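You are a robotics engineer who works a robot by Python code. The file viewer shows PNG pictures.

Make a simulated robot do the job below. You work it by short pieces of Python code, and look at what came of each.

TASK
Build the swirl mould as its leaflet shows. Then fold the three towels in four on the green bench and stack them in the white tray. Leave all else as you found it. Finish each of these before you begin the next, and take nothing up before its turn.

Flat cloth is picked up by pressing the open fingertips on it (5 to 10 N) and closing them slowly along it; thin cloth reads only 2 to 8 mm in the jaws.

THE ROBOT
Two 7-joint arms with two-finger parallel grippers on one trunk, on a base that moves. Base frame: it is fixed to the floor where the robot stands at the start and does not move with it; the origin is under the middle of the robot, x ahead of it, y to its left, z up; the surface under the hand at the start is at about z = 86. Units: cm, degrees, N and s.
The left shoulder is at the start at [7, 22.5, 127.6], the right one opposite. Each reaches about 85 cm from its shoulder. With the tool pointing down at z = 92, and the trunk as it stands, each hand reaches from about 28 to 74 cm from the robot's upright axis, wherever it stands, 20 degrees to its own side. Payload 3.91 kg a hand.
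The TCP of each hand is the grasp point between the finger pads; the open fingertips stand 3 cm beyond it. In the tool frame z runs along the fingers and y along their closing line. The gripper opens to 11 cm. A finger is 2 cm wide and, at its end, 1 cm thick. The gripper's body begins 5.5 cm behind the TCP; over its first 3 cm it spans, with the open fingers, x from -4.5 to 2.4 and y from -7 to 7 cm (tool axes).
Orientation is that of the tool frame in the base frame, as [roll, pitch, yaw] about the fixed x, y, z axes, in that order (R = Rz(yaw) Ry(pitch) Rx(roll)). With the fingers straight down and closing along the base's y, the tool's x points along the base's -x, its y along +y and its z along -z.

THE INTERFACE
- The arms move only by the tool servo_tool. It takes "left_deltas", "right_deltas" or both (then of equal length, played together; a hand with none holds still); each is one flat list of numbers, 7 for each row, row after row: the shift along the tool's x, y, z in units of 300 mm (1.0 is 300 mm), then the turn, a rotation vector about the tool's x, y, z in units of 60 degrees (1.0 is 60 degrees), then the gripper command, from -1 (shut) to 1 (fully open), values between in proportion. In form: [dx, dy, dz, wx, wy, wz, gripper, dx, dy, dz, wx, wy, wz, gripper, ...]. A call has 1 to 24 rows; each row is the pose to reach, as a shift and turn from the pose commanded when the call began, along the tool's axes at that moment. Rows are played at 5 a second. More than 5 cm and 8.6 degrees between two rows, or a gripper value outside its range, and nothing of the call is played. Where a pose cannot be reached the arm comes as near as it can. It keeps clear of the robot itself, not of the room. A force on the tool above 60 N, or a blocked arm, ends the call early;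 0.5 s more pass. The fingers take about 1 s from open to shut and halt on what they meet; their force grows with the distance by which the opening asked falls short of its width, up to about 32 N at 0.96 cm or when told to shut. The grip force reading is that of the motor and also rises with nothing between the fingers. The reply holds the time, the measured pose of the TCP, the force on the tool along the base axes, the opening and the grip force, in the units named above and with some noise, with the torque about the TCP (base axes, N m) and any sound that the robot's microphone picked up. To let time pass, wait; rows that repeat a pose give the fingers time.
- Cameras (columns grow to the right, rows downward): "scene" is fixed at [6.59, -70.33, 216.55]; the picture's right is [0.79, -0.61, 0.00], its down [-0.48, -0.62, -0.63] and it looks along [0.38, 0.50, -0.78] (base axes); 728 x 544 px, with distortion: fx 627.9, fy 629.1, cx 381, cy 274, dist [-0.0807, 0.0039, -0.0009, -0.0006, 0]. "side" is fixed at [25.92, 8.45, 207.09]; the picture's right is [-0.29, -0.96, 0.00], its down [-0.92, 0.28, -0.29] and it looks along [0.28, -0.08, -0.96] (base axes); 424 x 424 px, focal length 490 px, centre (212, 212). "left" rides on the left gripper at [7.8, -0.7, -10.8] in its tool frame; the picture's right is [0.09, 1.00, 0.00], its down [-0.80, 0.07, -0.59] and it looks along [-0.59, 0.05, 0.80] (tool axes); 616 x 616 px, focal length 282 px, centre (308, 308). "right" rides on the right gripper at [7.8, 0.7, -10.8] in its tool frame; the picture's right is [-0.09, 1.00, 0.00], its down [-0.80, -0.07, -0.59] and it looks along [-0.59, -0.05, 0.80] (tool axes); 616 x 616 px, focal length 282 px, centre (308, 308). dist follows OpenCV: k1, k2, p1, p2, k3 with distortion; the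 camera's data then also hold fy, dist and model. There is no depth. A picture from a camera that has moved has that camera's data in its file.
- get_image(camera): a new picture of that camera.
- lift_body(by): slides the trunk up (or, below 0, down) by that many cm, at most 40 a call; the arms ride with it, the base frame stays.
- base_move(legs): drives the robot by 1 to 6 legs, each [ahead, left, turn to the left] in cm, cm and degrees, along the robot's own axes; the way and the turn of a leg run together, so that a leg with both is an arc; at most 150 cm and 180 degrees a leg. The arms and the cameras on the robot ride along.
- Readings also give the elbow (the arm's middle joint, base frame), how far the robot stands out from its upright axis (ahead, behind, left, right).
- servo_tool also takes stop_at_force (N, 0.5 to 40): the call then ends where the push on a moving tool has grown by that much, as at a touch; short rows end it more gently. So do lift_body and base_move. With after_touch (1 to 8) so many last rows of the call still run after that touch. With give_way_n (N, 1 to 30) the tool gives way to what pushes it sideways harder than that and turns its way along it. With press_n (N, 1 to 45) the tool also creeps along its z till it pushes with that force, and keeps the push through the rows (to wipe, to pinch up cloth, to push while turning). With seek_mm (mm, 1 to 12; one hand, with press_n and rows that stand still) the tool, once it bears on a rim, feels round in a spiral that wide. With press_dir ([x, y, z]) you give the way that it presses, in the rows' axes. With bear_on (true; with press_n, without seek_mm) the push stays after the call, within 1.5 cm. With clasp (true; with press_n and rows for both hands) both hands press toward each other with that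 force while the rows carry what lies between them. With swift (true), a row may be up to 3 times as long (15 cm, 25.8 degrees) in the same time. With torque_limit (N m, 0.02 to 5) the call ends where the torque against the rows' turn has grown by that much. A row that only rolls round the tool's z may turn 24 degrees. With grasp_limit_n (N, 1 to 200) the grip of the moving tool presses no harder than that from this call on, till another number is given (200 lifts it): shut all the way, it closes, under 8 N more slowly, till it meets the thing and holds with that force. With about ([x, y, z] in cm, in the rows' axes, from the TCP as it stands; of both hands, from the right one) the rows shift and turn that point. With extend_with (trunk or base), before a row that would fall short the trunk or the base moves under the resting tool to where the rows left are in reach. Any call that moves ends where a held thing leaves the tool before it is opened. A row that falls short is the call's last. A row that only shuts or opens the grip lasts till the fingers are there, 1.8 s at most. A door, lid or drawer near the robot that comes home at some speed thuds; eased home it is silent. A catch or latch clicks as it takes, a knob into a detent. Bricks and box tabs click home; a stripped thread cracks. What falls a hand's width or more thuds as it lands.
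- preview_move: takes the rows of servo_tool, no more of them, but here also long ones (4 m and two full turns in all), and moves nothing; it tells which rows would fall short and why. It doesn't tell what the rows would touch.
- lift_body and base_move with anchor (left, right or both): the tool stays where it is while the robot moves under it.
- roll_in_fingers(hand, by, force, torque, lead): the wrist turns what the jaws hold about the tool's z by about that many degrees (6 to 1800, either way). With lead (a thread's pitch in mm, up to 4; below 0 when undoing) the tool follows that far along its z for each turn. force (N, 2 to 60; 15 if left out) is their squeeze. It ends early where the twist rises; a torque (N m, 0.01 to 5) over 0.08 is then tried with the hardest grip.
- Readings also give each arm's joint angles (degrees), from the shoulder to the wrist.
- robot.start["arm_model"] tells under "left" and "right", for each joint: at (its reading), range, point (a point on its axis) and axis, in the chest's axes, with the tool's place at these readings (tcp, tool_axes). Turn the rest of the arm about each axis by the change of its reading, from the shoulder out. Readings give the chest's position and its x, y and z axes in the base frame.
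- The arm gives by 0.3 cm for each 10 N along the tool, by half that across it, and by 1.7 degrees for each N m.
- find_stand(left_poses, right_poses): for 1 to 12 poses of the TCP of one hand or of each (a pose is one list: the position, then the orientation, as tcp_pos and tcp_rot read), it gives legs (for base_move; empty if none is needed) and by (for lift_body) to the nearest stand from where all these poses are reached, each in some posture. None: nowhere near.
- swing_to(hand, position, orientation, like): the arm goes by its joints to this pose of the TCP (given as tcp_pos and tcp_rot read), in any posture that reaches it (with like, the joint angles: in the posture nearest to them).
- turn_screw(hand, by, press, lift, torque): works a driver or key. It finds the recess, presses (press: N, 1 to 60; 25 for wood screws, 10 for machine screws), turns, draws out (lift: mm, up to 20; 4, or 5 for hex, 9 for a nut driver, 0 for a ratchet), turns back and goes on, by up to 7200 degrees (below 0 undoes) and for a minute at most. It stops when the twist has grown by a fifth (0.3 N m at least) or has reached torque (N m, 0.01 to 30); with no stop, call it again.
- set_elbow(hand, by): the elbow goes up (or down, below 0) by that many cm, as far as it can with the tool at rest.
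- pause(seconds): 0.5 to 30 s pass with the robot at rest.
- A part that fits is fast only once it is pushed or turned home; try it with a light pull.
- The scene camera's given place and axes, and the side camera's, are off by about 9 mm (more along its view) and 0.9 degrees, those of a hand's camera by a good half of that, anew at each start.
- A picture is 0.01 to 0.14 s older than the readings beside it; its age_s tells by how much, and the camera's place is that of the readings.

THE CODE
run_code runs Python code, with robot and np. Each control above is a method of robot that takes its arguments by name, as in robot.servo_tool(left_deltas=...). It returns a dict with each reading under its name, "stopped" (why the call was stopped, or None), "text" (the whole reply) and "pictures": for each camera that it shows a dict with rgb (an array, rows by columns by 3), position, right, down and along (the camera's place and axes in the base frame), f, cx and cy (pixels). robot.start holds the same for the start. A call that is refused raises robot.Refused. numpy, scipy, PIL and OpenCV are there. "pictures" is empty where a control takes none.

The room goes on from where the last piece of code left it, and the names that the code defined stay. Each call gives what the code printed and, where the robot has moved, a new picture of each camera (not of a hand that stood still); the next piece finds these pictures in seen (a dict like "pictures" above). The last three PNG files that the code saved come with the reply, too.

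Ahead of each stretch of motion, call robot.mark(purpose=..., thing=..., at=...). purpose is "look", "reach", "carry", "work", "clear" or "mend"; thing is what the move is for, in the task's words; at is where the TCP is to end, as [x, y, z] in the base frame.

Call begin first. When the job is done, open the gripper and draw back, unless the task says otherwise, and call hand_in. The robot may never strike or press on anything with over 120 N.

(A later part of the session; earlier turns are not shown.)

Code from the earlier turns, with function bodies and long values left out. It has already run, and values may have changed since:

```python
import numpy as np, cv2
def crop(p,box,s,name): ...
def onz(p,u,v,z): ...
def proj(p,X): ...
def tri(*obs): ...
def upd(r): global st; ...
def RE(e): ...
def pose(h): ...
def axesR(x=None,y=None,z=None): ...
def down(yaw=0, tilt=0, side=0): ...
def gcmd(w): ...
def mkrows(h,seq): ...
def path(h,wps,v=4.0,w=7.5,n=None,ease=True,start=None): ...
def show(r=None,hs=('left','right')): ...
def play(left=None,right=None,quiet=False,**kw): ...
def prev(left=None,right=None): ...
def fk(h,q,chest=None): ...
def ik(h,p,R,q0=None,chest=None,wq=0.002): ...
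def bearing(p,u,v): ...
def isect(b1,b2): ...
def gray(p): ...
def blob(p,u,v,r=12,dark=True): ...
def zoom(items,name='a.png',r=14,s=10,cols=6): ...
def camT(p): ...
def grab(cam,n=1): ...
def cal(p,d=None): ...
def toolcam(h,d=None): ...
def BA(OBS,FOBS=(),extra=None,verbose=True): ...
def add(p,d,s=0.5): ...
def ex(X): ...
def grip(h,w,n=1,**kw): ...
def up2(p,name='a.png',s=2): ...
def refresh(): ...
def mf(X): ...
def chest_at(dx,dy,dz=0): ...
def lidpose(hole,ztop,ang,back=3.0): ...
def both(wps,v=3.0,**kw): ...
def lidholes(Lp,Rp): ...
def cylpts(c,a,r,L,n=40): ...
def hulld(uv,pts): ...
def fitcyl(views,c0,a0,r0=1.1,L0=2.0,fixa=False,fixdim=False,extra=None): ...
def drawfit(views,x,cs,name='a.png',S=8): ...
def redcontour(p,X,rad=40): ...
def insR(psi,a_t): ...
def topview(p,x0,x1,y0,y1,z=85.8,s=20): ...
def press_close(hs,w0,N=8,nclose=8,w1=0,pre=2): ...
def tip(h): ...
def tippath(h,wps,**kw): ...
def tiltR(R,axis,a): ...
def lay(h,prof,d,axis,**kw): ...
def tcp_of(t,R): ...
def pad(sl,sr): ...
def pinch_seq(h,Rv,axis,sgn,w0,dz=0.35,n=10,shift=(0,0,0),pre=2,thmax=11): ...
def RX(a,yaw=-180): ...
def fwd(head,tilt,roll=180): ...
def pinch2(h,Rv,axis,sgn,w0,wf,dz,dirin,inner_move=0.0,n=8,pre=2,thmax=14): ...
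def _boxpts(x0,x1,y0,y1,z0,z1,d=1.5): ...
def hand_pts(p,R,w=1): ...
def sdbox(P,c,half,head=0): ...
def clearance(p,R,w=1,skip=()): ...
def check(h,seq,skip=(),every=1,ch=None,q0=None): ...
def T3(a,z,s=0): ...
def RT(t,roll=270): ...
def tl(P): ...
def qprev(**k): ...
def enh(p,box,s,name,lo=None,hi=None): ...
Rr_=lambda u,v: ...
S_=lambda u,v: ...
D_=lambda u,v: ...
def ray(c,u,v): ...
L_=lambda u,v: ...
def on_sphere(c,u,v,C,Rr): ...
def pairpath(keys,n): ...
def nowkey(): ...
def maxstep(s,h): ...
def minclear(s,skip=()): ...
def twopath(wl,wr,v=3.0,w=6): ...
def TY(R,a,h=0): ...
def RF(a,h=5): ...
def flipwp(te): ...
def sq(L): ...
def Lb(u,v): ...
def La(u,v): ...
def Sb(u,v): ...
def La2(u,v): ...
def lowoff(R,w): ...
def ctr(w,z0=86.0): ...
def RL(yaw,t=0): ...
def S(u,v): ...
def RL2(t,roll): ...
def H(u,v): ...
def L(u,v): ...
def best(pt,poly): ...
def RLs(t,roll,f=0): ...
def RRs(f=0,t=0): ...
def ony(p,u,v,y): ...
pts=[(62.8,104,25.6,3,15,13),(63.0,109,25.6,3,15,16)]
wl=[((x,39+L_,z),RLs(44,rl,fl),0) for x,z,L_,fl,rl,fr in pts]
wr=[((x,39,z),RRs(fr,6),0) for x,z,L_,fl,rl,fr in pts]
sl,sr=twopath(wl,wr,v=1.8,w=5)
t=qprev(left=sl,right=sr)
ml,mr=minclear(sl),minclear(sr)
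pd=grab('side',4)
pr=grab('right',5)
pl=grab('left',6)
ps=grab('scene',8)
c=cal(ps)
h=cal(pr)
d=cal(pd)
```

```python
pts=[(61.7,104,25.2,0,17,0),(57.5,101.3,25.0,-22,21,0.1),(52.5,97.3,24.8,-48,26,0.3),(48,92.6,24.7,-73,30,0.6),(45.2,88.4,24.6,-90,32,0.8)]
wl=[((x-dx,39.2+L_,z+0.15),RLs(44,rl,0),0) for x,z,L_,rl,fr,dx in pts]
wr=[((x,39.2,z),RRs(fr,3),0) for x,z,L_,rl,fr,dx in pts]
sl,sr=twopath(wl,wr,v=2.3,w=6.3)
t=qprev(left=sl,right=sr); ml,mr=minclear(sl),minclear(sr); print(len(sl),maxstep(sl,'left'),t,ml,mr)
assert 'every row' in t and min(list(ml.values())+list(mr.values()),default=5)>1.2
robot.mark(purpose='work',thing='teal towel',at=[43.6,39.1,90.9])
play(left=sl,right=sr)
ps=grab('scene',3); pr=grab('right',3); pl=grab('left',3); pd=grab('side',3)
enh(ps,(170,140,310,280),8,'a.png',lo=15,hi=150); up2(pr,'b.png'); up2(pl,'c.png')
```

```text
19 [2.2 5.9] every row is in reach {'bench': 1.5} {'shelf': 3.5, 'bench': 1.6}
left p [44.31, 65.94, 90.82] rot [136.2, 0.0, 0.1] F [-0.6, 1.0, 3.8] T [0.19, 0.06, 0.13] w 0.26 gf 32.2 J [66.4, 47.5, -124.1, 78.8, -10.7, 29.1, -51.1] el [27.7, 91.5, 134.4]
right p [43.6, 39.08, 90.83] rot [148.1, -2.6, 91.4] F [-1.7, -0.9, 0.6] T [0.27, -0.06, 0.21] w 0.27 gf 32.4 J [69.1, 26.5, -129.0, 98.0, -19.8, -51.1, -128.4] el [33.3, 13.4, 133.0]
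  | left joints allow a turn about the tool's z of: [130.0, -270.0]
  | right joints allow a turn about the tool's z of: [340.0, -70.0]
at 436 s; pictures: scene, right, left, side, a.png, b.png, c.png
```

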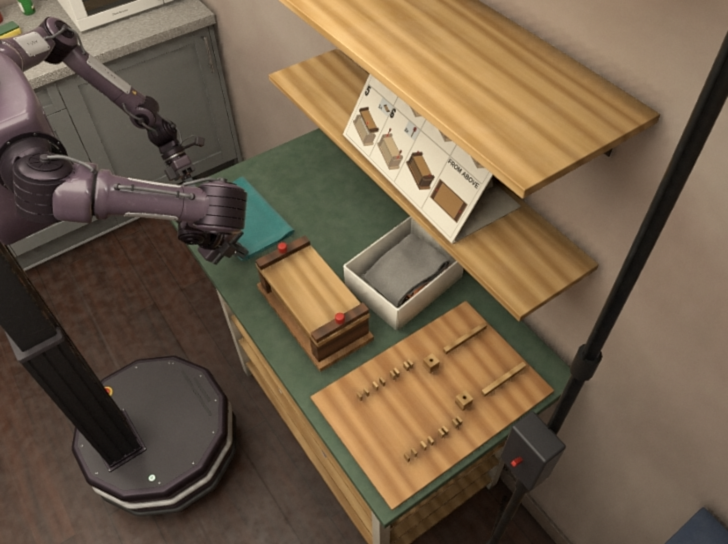

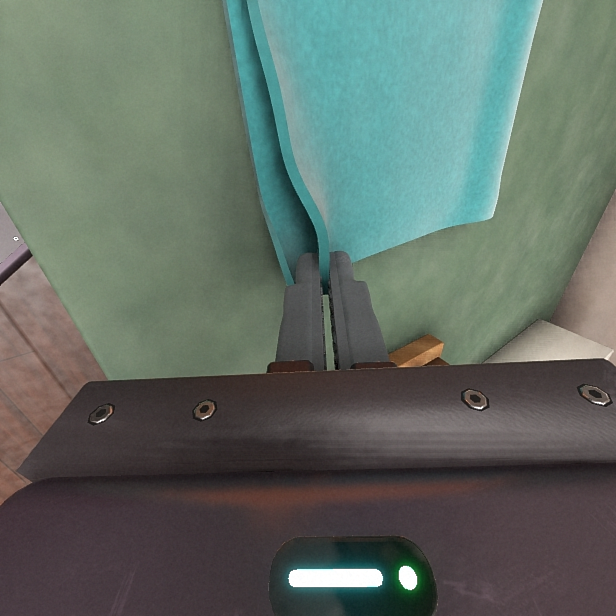

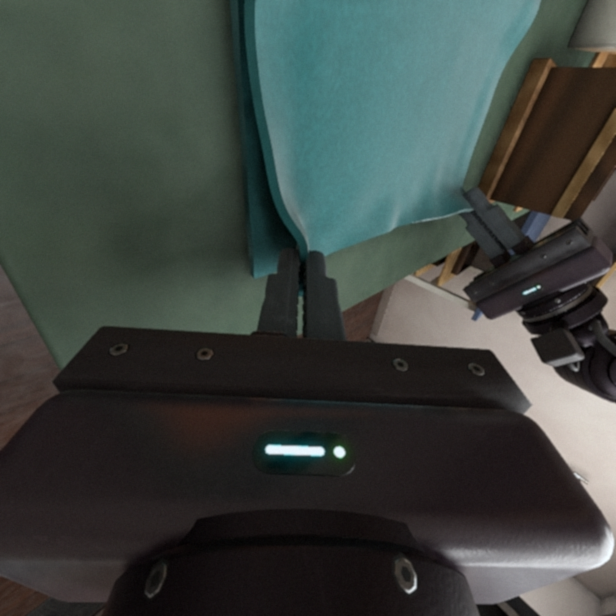

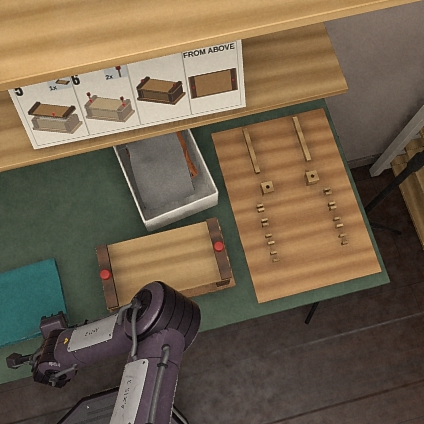

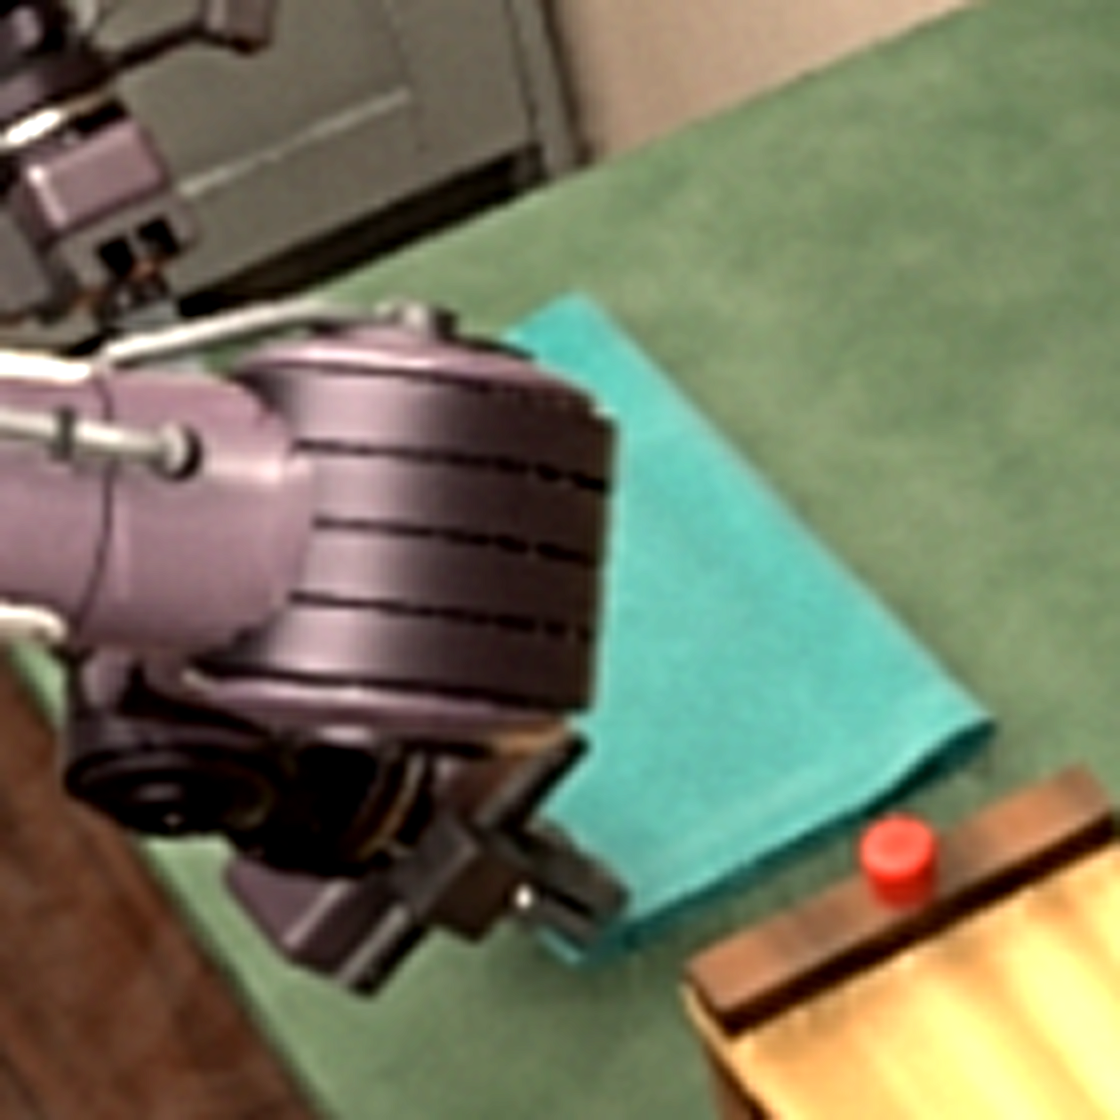

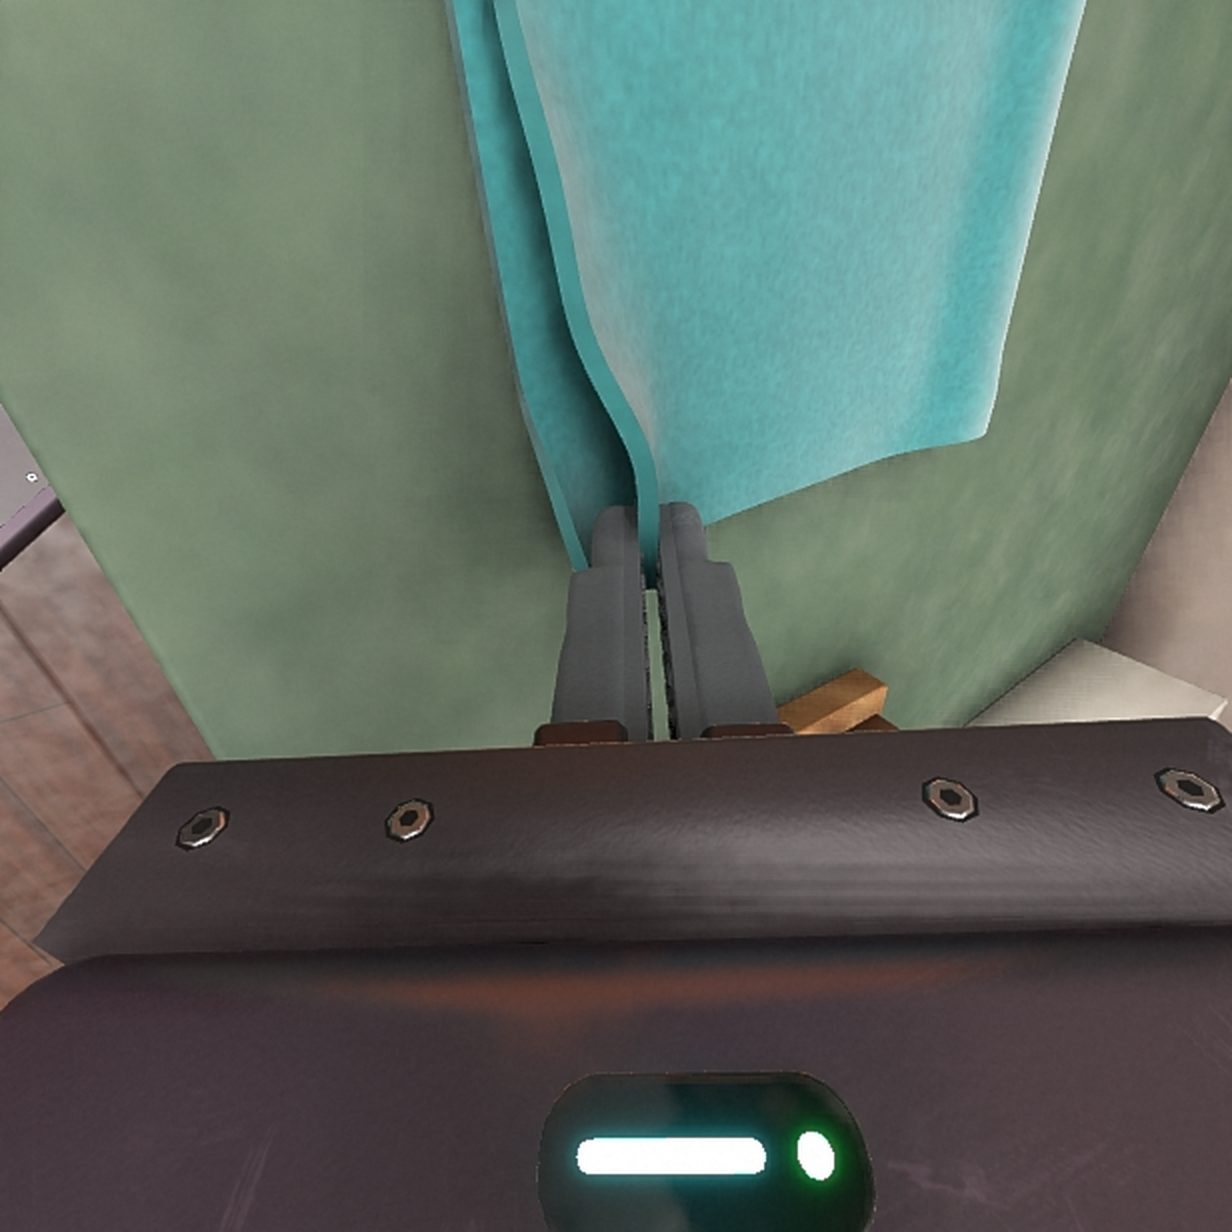

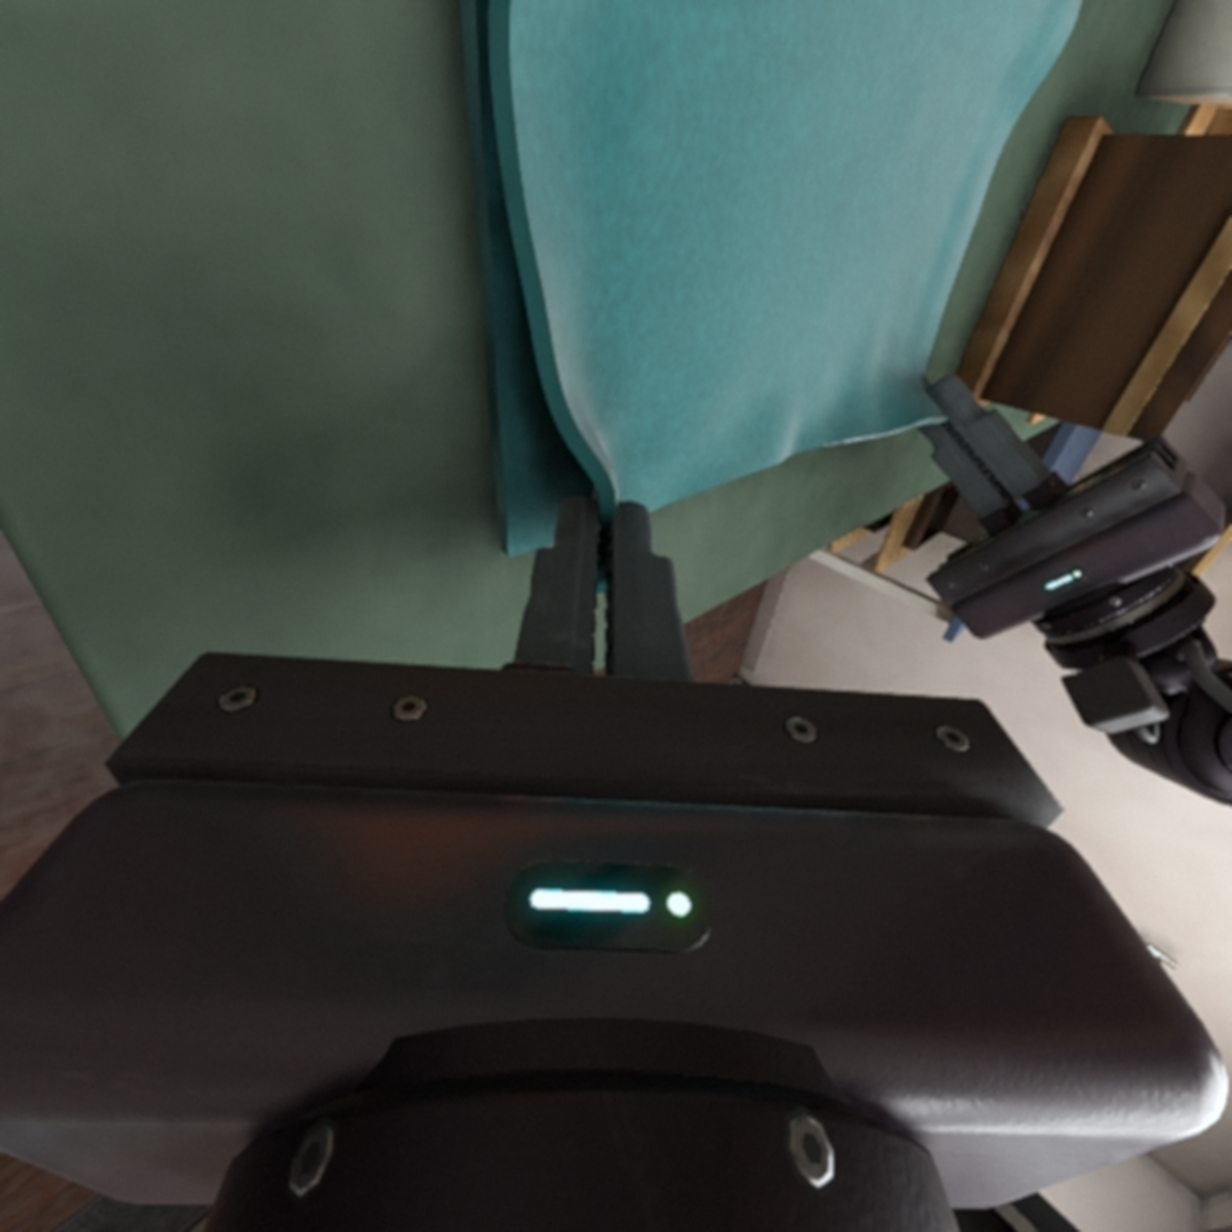

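```python
h=cal(pr); l=cal(pl)
print('low',[onz(h,u/2,v/2,86.4).round(1) for u,v in ((452,5),(490,240),(520,400))])
for z in (87.1,87.6,88.2): print('top',z,[onz(h,u/2,v/2,z).round(1) for u,v in ((505,5),(555,220),(580,340))])
print('lowL',[onz(l,u/2,v/2,86.4).round(1) for u,v in ((470,5),(488,300),(508,550))])
for z in (87.1,87.6): print('topL',z,[onz(l,u/2,v/2,z).round(1) for u,v in ((500,5),(510,200),(540,360))])
print('crease',[onz(h,u/2,v/2,87.3).round(1) for u,v in ((1085,5),(988,435))])
```

```text
low [array([43.1, 49. , 86.4]), array([43. , 45.7, 86.4]), array([43.1, 42.7, 86.4])]
top 87.1 [array([43.7, 48.8, 87.1]), array([44.2, 45.9, 87.1]), array([44.4, 43.8, 87.1])]
top 87.6 [array([43.5, 48.7, 87.6]), array([43.9, 45.9, 87.6]), array([44.2, 43.8, 87.6])]
top 88.2 [array([43.2, 48.5, 88.2]), array([43.6, 45.9, 88.2]), array([43.9, 43.9, 88.2])]
lowL [array([54.5, 66. , 86.4]), array([49.9, 65.9, 86.4]), array([43.2, 65.5, 86.4])]
topL 87.1 [array([54.5, 65.9, 87.1]), array([51.8, 65.7, 87.1]), array([48.7, 64.9, 87.1])]
topL 87.6 [array([54.4, 66.2, 87.6]), array([51.8, 66.1, 87.6]), array([48.8, 65.3, 87.6])]
crease [array([60.5, 49.7, 87.3]), array([61.6, 38. , 87.3])]
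at 436 s; pictures: none, as the robot has not moved
```

```python
tl0,tr0=tip('left'),tip('right'); Rl,Rr=pose('left')[1],pose('right')[1]
def step(t0,R,dx,w,dz=0,dy=0): return (tcp_of(t0+[dx,dy,dz],R),R,w)
sl=[step(tl0,Rl,-0.3,0),step(tl0,Rl,-0.5,2.4),step(tl0,Rl,-0.5,2.4),step(tl0,Rl,-0.5,2.4),step(tl0,Rl,-0.55,2.4,0.3,0.5),step(tl0,Rl,-0.6,2.4,0.9,1.5),step(tl0,Rl,-0.6,2.4,2.0,2.7)]
sr=[step(tr0,Rr,-0.3,0),step(tr0,Rr,-0.5,2.4),step(tr0,Rr,-0.5,2.4),step(tr0,Rr,-0.5,2.4),step(tr0,Rr,-1.0,2.4,0.3),step(tr0,Rr,-1.9,2.4,1.0),step(tr0,Rr,-3.0,2.4,2.2)]
h3=2.5; e5=np.array([np.cos(np.radians(h3)),np.sin(np.radians(h3)),0]); n5=np.array([-e5[1],e5[0],0])
Rl0=down(-180+h3); Rlp=tiltR(Rl0,e5,-9)
Rw=fwd(0,28,180)
def tp(h,start,wps,**k):
    s=path(h,wps,start=(start[0]+3*start[1].as_matrix()[:,2],start[1],start[2]),**k); return [(q-3*Rq.as_matrix()[:,2],Rq,w) for q,Rq,w in s]
sl2=tp('left',sl[-1],[((46.5,66.8,93.3),tiltR(down(-179),e5,-30),3.2),((52,65.2,92),Rlp,3.9)],v=2,w=4)
sr2=tp('right',sr[-1],[((41,37.5,97),fwd(0,30,258),3),((45,34,104),fwd(0,28,225),4),((52,31,108),fwd(0,28,185),4.6)],v=3,w=7)
sl,sr=pad(sl+sl2,sr+sr2)
t=qprev(left=sl,right=sr); ml,mr=minclear(sl),minclear(sr); print(len(sl),maxstep(sl,'left'),maxstep(sr,'right'),t,ml,mr)
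assert 'every row' in t and min(list(ml.values())+list(mr.values()),default=5)>0.8 and len(sl)<=24
robot.mark(purpose='clear',thing='teal towel',at=[52,65.7,95])
play(left=sl,right=sr)
ps=grab('scene',3); pr=grab('right',3); pl=grab('left',4); pd=grab('side',3)
enh(ps,(170,140,310,280),8,'a.png',lo=15,hi=150); up2(pr,'b.png'); up2(pl,'c.png')
```

```text
22 [1.6 3.6] [2.8 6.5] every row is in reach {'bench': 1.1} {'bench': 1.1}
left p [52.09, 65.71, 94.88] rot [170.9, 0.0, 2.6] F [0.0, -0.8, 2.1] T [0.15, -0.14, 0.02] w 3.86 gf 0.2 J [82.8, 30.9, -125.7, 77.9, -42.8, 6.9, -37.0] el [34.6, 84.5, 139.5]
right p [50.52, 31.06, 110.71] rot [177.2, -28.2, 5.7] F [-2.9, -0.4, -0.5] T [-0.01, -0.27, 0.03] w 4.45 gf 0.0 J [64.2, 50.0, -77.9, 114.1, -71.7, -42.5, -42.3] el [26.8, 3.8, 135.3]
  | left joints allow a turn about the tool's z of: [140.0, -240.0]
  | right joints allow a turn about the tool's z of: [220.0, -140.0]
at 442 s; pictures: scene, right, left, side, a.png, b.png, c.png
```

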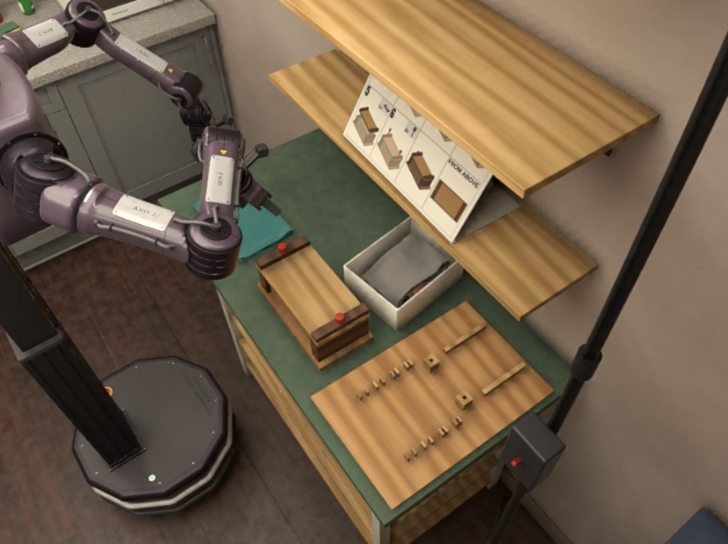

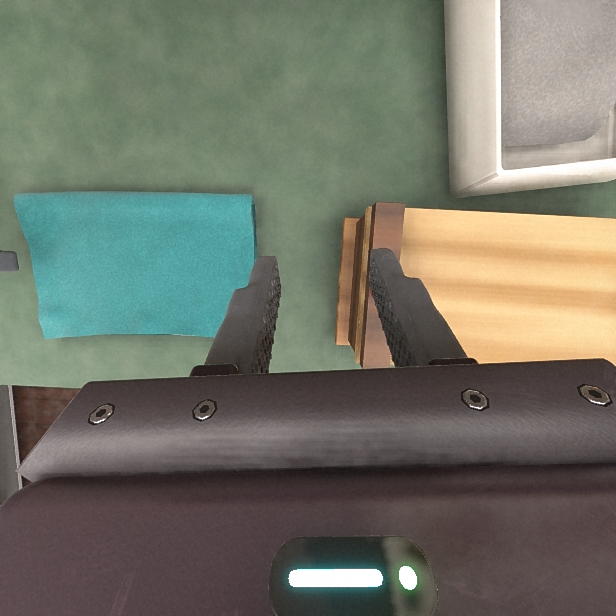

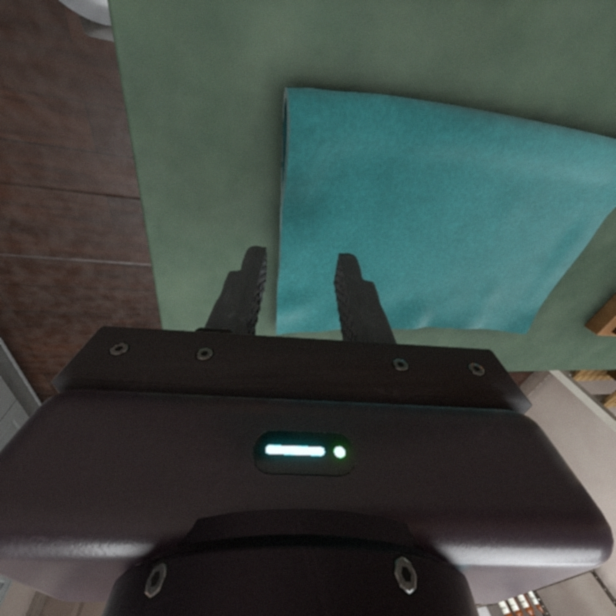

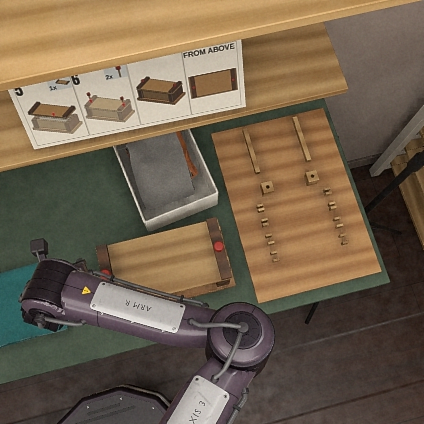

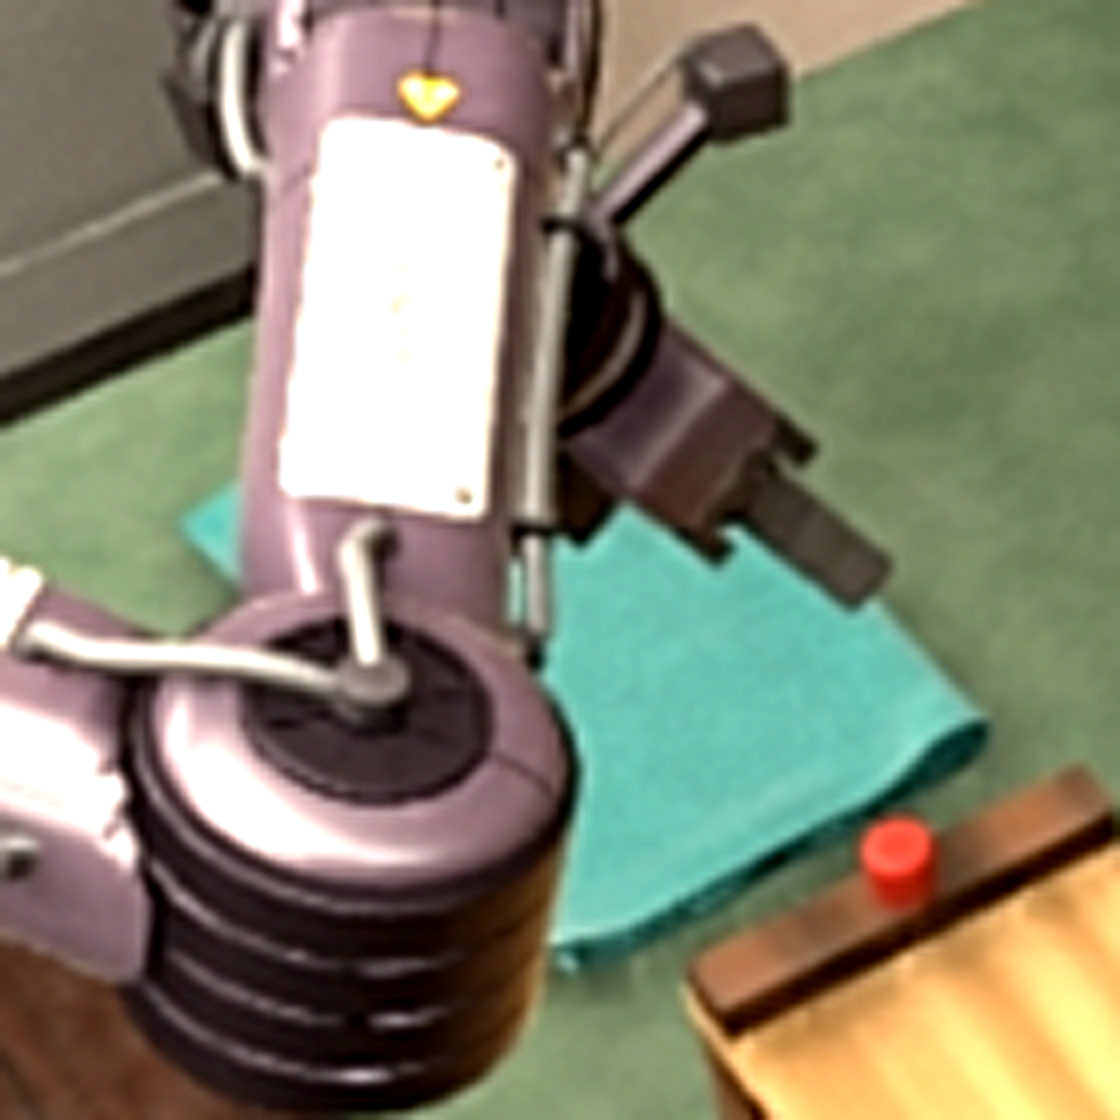

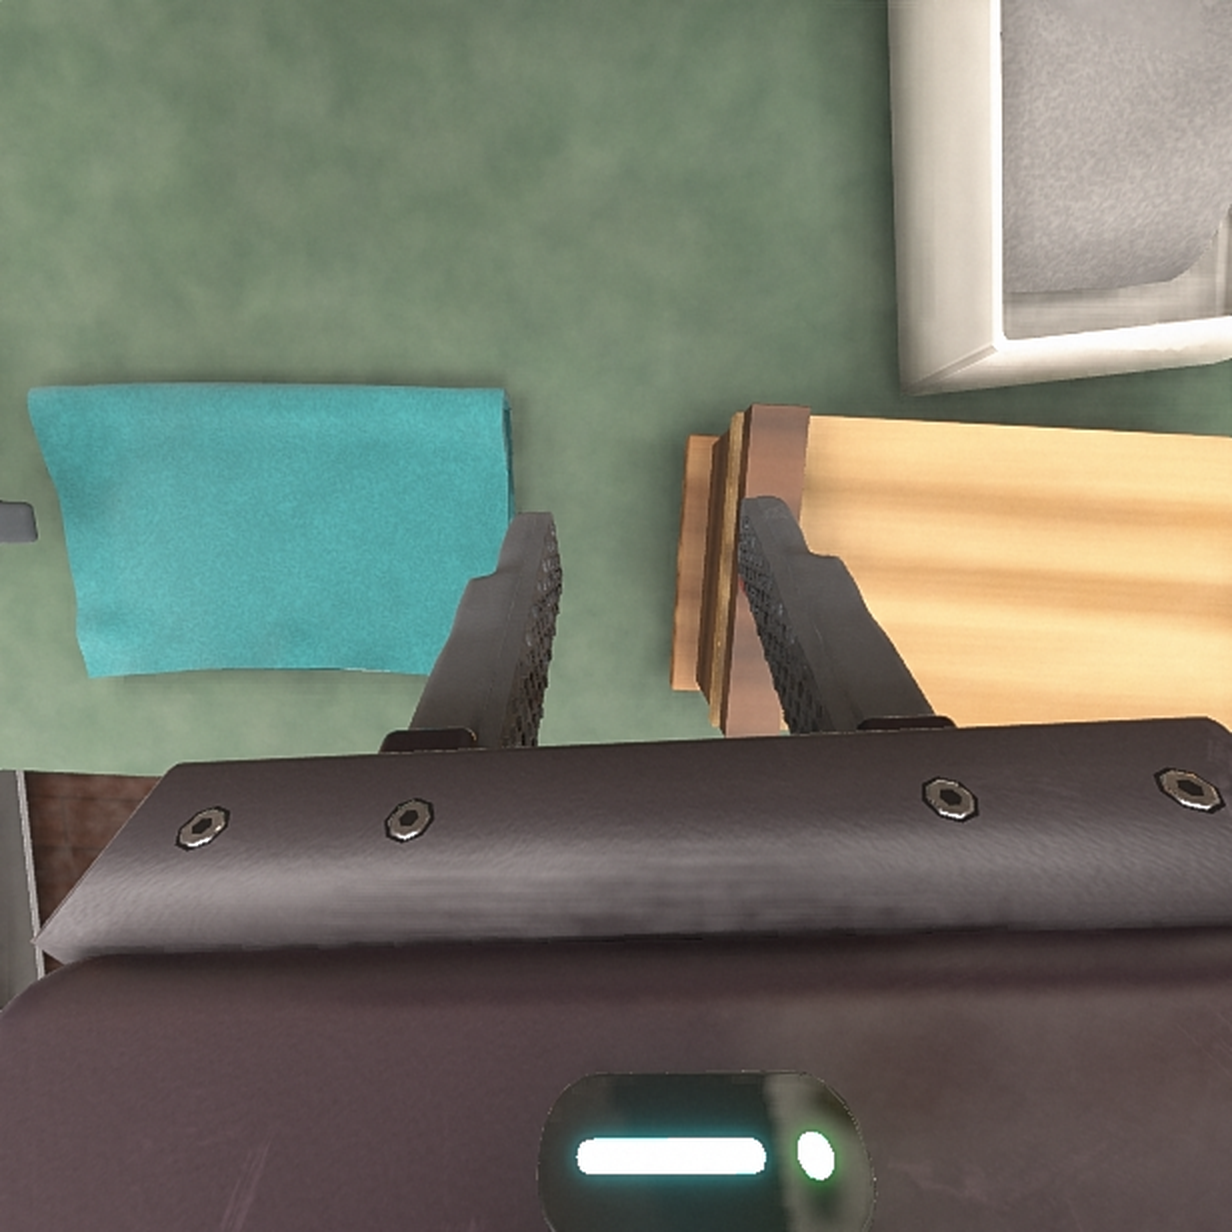

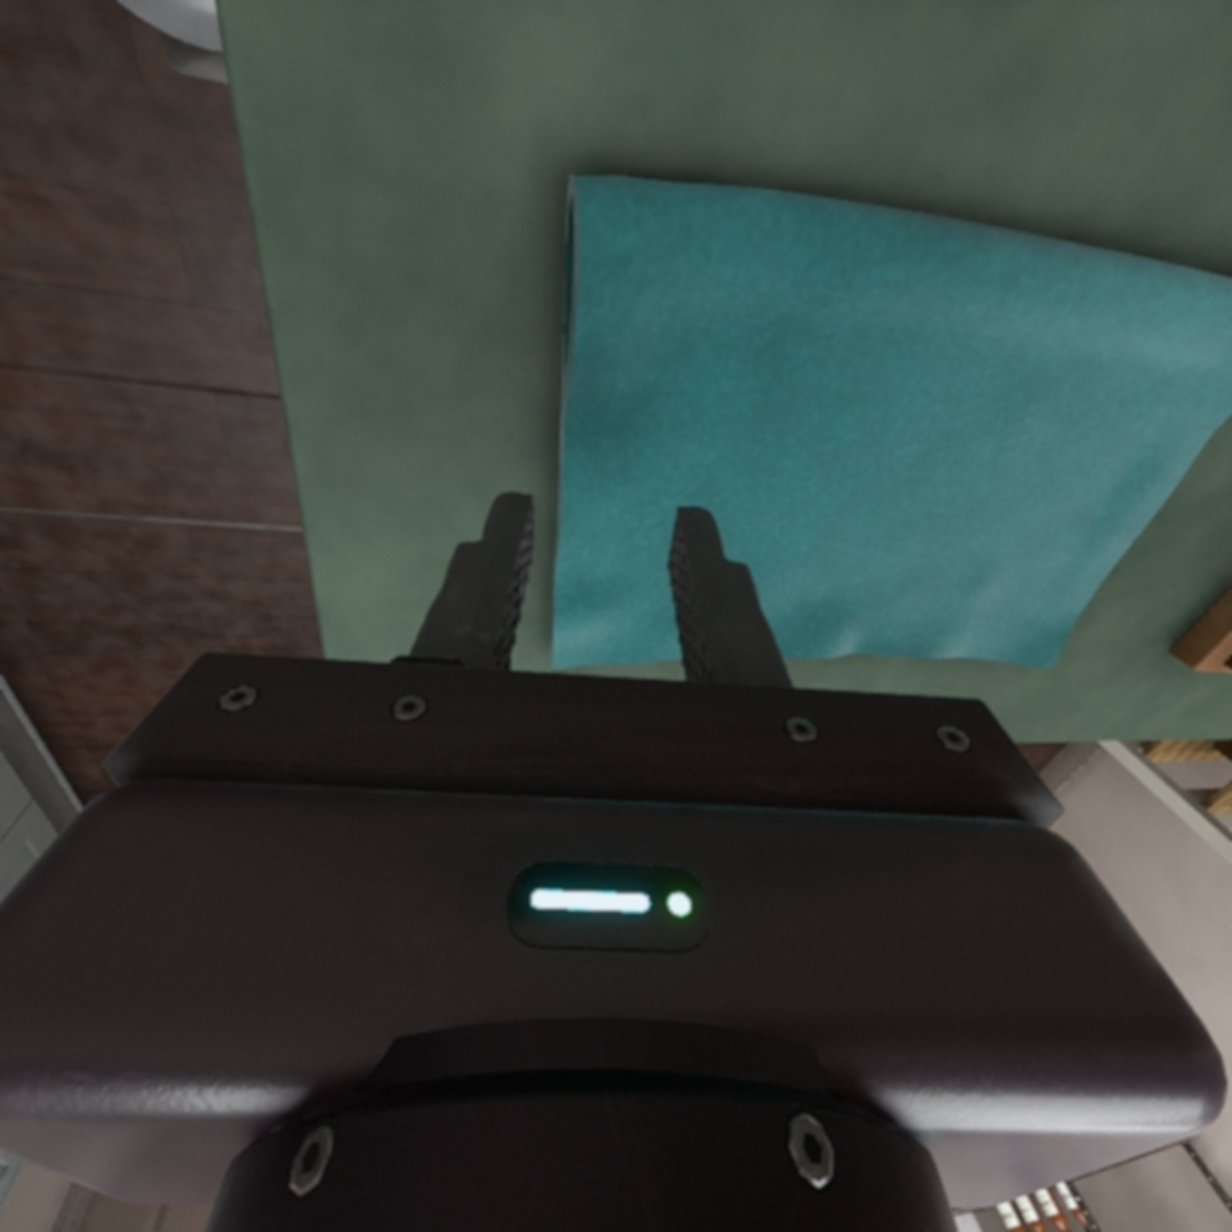

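```python
h=cal(pr); l=cal(pl); c=cal(ps)
print('far-left',tri((l,572/2,178/2),(h,29/2,390/2)))
print('near-left',tri((l,553/2,667/2),(h,89/2,677/2)))
print('near-right',tri((l,1053/2,667/2),(c,170+555/8,140+945/8)))
print('left edge',[onz(l,u/2,v/2,87.0).round(1) for u,v in ((563,380),(560,450),(556,520),(553,600))])
print('left edge R',[onz(h,u/2,v/2,87.1).round(1) for u,v in ((55,470),(66,540),(76,600))])
print('right edge',[onz(h,u/2,v/2,z).round(1) for u,v,z in ((503,390,88),(512,410,86.5),(514,500,86.5),(508,500,87.1))])
print('right edge L',[onz(l,u/2,v/2,87.0).round(1) for u,v in ((1225,425),(1150,520),(1090,600))])
print('crease',[onz(h,u/2,v/2,87.5).round(1) for u,v in ((60,387),(200,381),(350,385),(495,388))])
print('near',[onz(h,u/2,v/2,87).round(1) for u,v in ((150,673),(260,668),(420,672))])
topview(pr,38,66,32,72,z=87.1,s=25).save('a.png'); topview(pl,38,66,32,72,z=87.1,s=25).save('b.png')
```

```text
far-left (array([60.04, 66.35, 87.83]), [0.03, 0.03])
near-left (array([42.6 , 65.58, 87.15]), [0.02, 0.02])
near-right (array([43.  , 38.68, 87.88]), [0.11, 0.11])
left edge [array([54.9, 66.1, 87. ]), array([52.6, 66. , 87. ]), array([49.9, 66. , 87. ]), array([46.2, 65.8, 87. ])]
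left edge R [array([55.5, 66.1, 87.1]), array([51.3, 66. , 87.1]), array([47.5, 65.9, 87.1])]
right edge [array([60.3, 38.5, 88. ]), array([59.5, 38.3, 86.5]), array([54.1, 38.3, 86.5]), array([54. , 38.5, 87.1])]
right edge L [array([55.7, 38.3, 87. ]), array([51.3, 38.4, 87. ]), array([46.7, 38.3, 87. ])]
crease [array([60.3, 64.8, 87.5]), array([60.7, 56.5, 87.5]), array([60.6, 47.7, 87.5]), array([60.5, 39.1, 87.5])]
near [array([42.8, 61.8, 87. ]), array([43.3, 54.7, 87. ]), array([43.1, 44.4, 87. ])]
at 442 s; pictures: a.png, b.png
```

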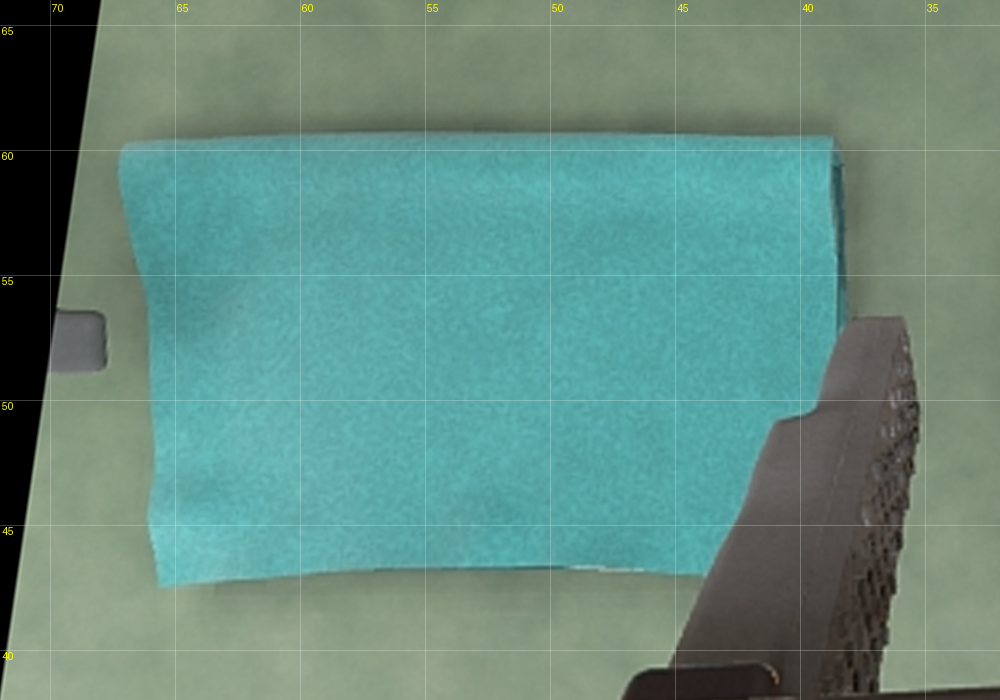

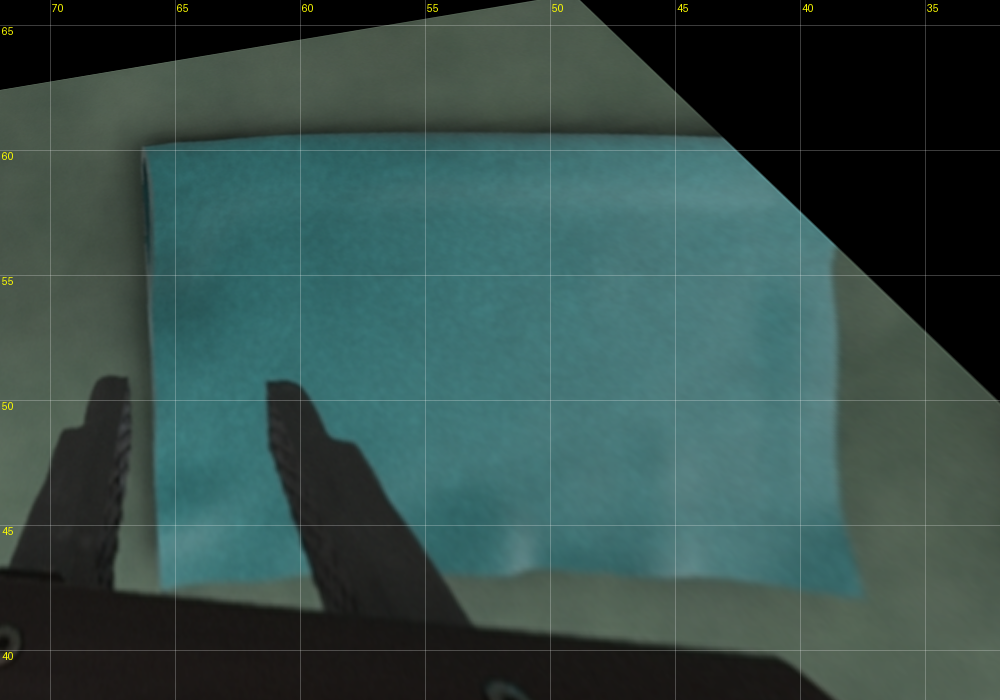

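```python
h3=2.0; e5=np.array([np.cos(np.radians(h3)),np.sin(np.radians(h3)),0]); n5=np.array([-e5[1],e5[0],0])
Rl0=down(-180+h3); Rlp=tiltR(Rl0,e5,-9.4)
P0=np.array([51.3,66.0+0.45-1.9,86.85])
sl=tippath('left',[(P0,Rlp,3.85)],v=1.3)
sr=tippath('right',[((54,17,108.5),fwd(0,28,185),4.6)],v=3.2)
sl,sr=pad(sl,sr)
t=qprev(left=sl,right=sr); print(t,minclear(sl),minclear(sr)); assert 'every row' in t
robot.mark(purpose='reach',thing='teal towel',at=list(np.round(tcp_of(P0,Rlp),1)))
play(left=sl,right=sr)
pl0=grab('left',2)
r=play(left=pinch2('left',Rl0,e5,-1,3.85,1.05,0.8,-n5,inner_move=0.2,thmax=17),press_n=8)
print(tip('left'))
pl=grab('left',3); enh(pl0,(200,150,420,350),4,'a.png'); enh(pl,(200,60,440,350),4,'b.png')
```

```text
every row is in reach {'bench': 0.4} {}
left p [51.25, 65.05, 89.79] rot [170.9, 0.2, 1.6] F [0.0, 1.2, 2.8] T [-0.11, -0.04, 0.11] w 3.86 gf 0.1 J [75.8, 26.7, -126.4, 70.3, -38.6, 6.8, -39.3] el [34.8, 82.5, 136.1]
right p [52.7, 16.9, 111.12] rot [177.6, -27.8, 5.5] F [-1.9, -0.7, 0.9] T [0.08, 0.03, 0.05] w 4.45 gf 0.0 J [61.5, 71.0, -74.4, 110.4, -57.0, -27.6, -66.8] el [18.3, -2.2, 138.9]
  | left joints allow a turn about the tool's z of: [140.0, -360.0]
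  | right joints allow a turn about the tool's z of: [240.0, -110.0]
left p [51.27, 64.25, 89.26] rot [162.8, 0.2, 2.2] F [-0.5, 3.5, 6.8] T [0.05, -0.04, -0.02] w 0.88 gf 30.5 J [73.0, 29.7, -124.2, 69.1, -32.4, 11.5, -42.1] el [33.8, 83.9, 135.0]
  | left_mean force: [-0.77, 3.66, 6.42]
  | right_mean force: [-2.09, -0.75, 0.41]
  | left joints allow a turn about the tool's z of: [140.0, -330.0]
[51.29 63.36 86.39]
at 447 s; pictures: scene, right, left, side, a.png, b.png
```

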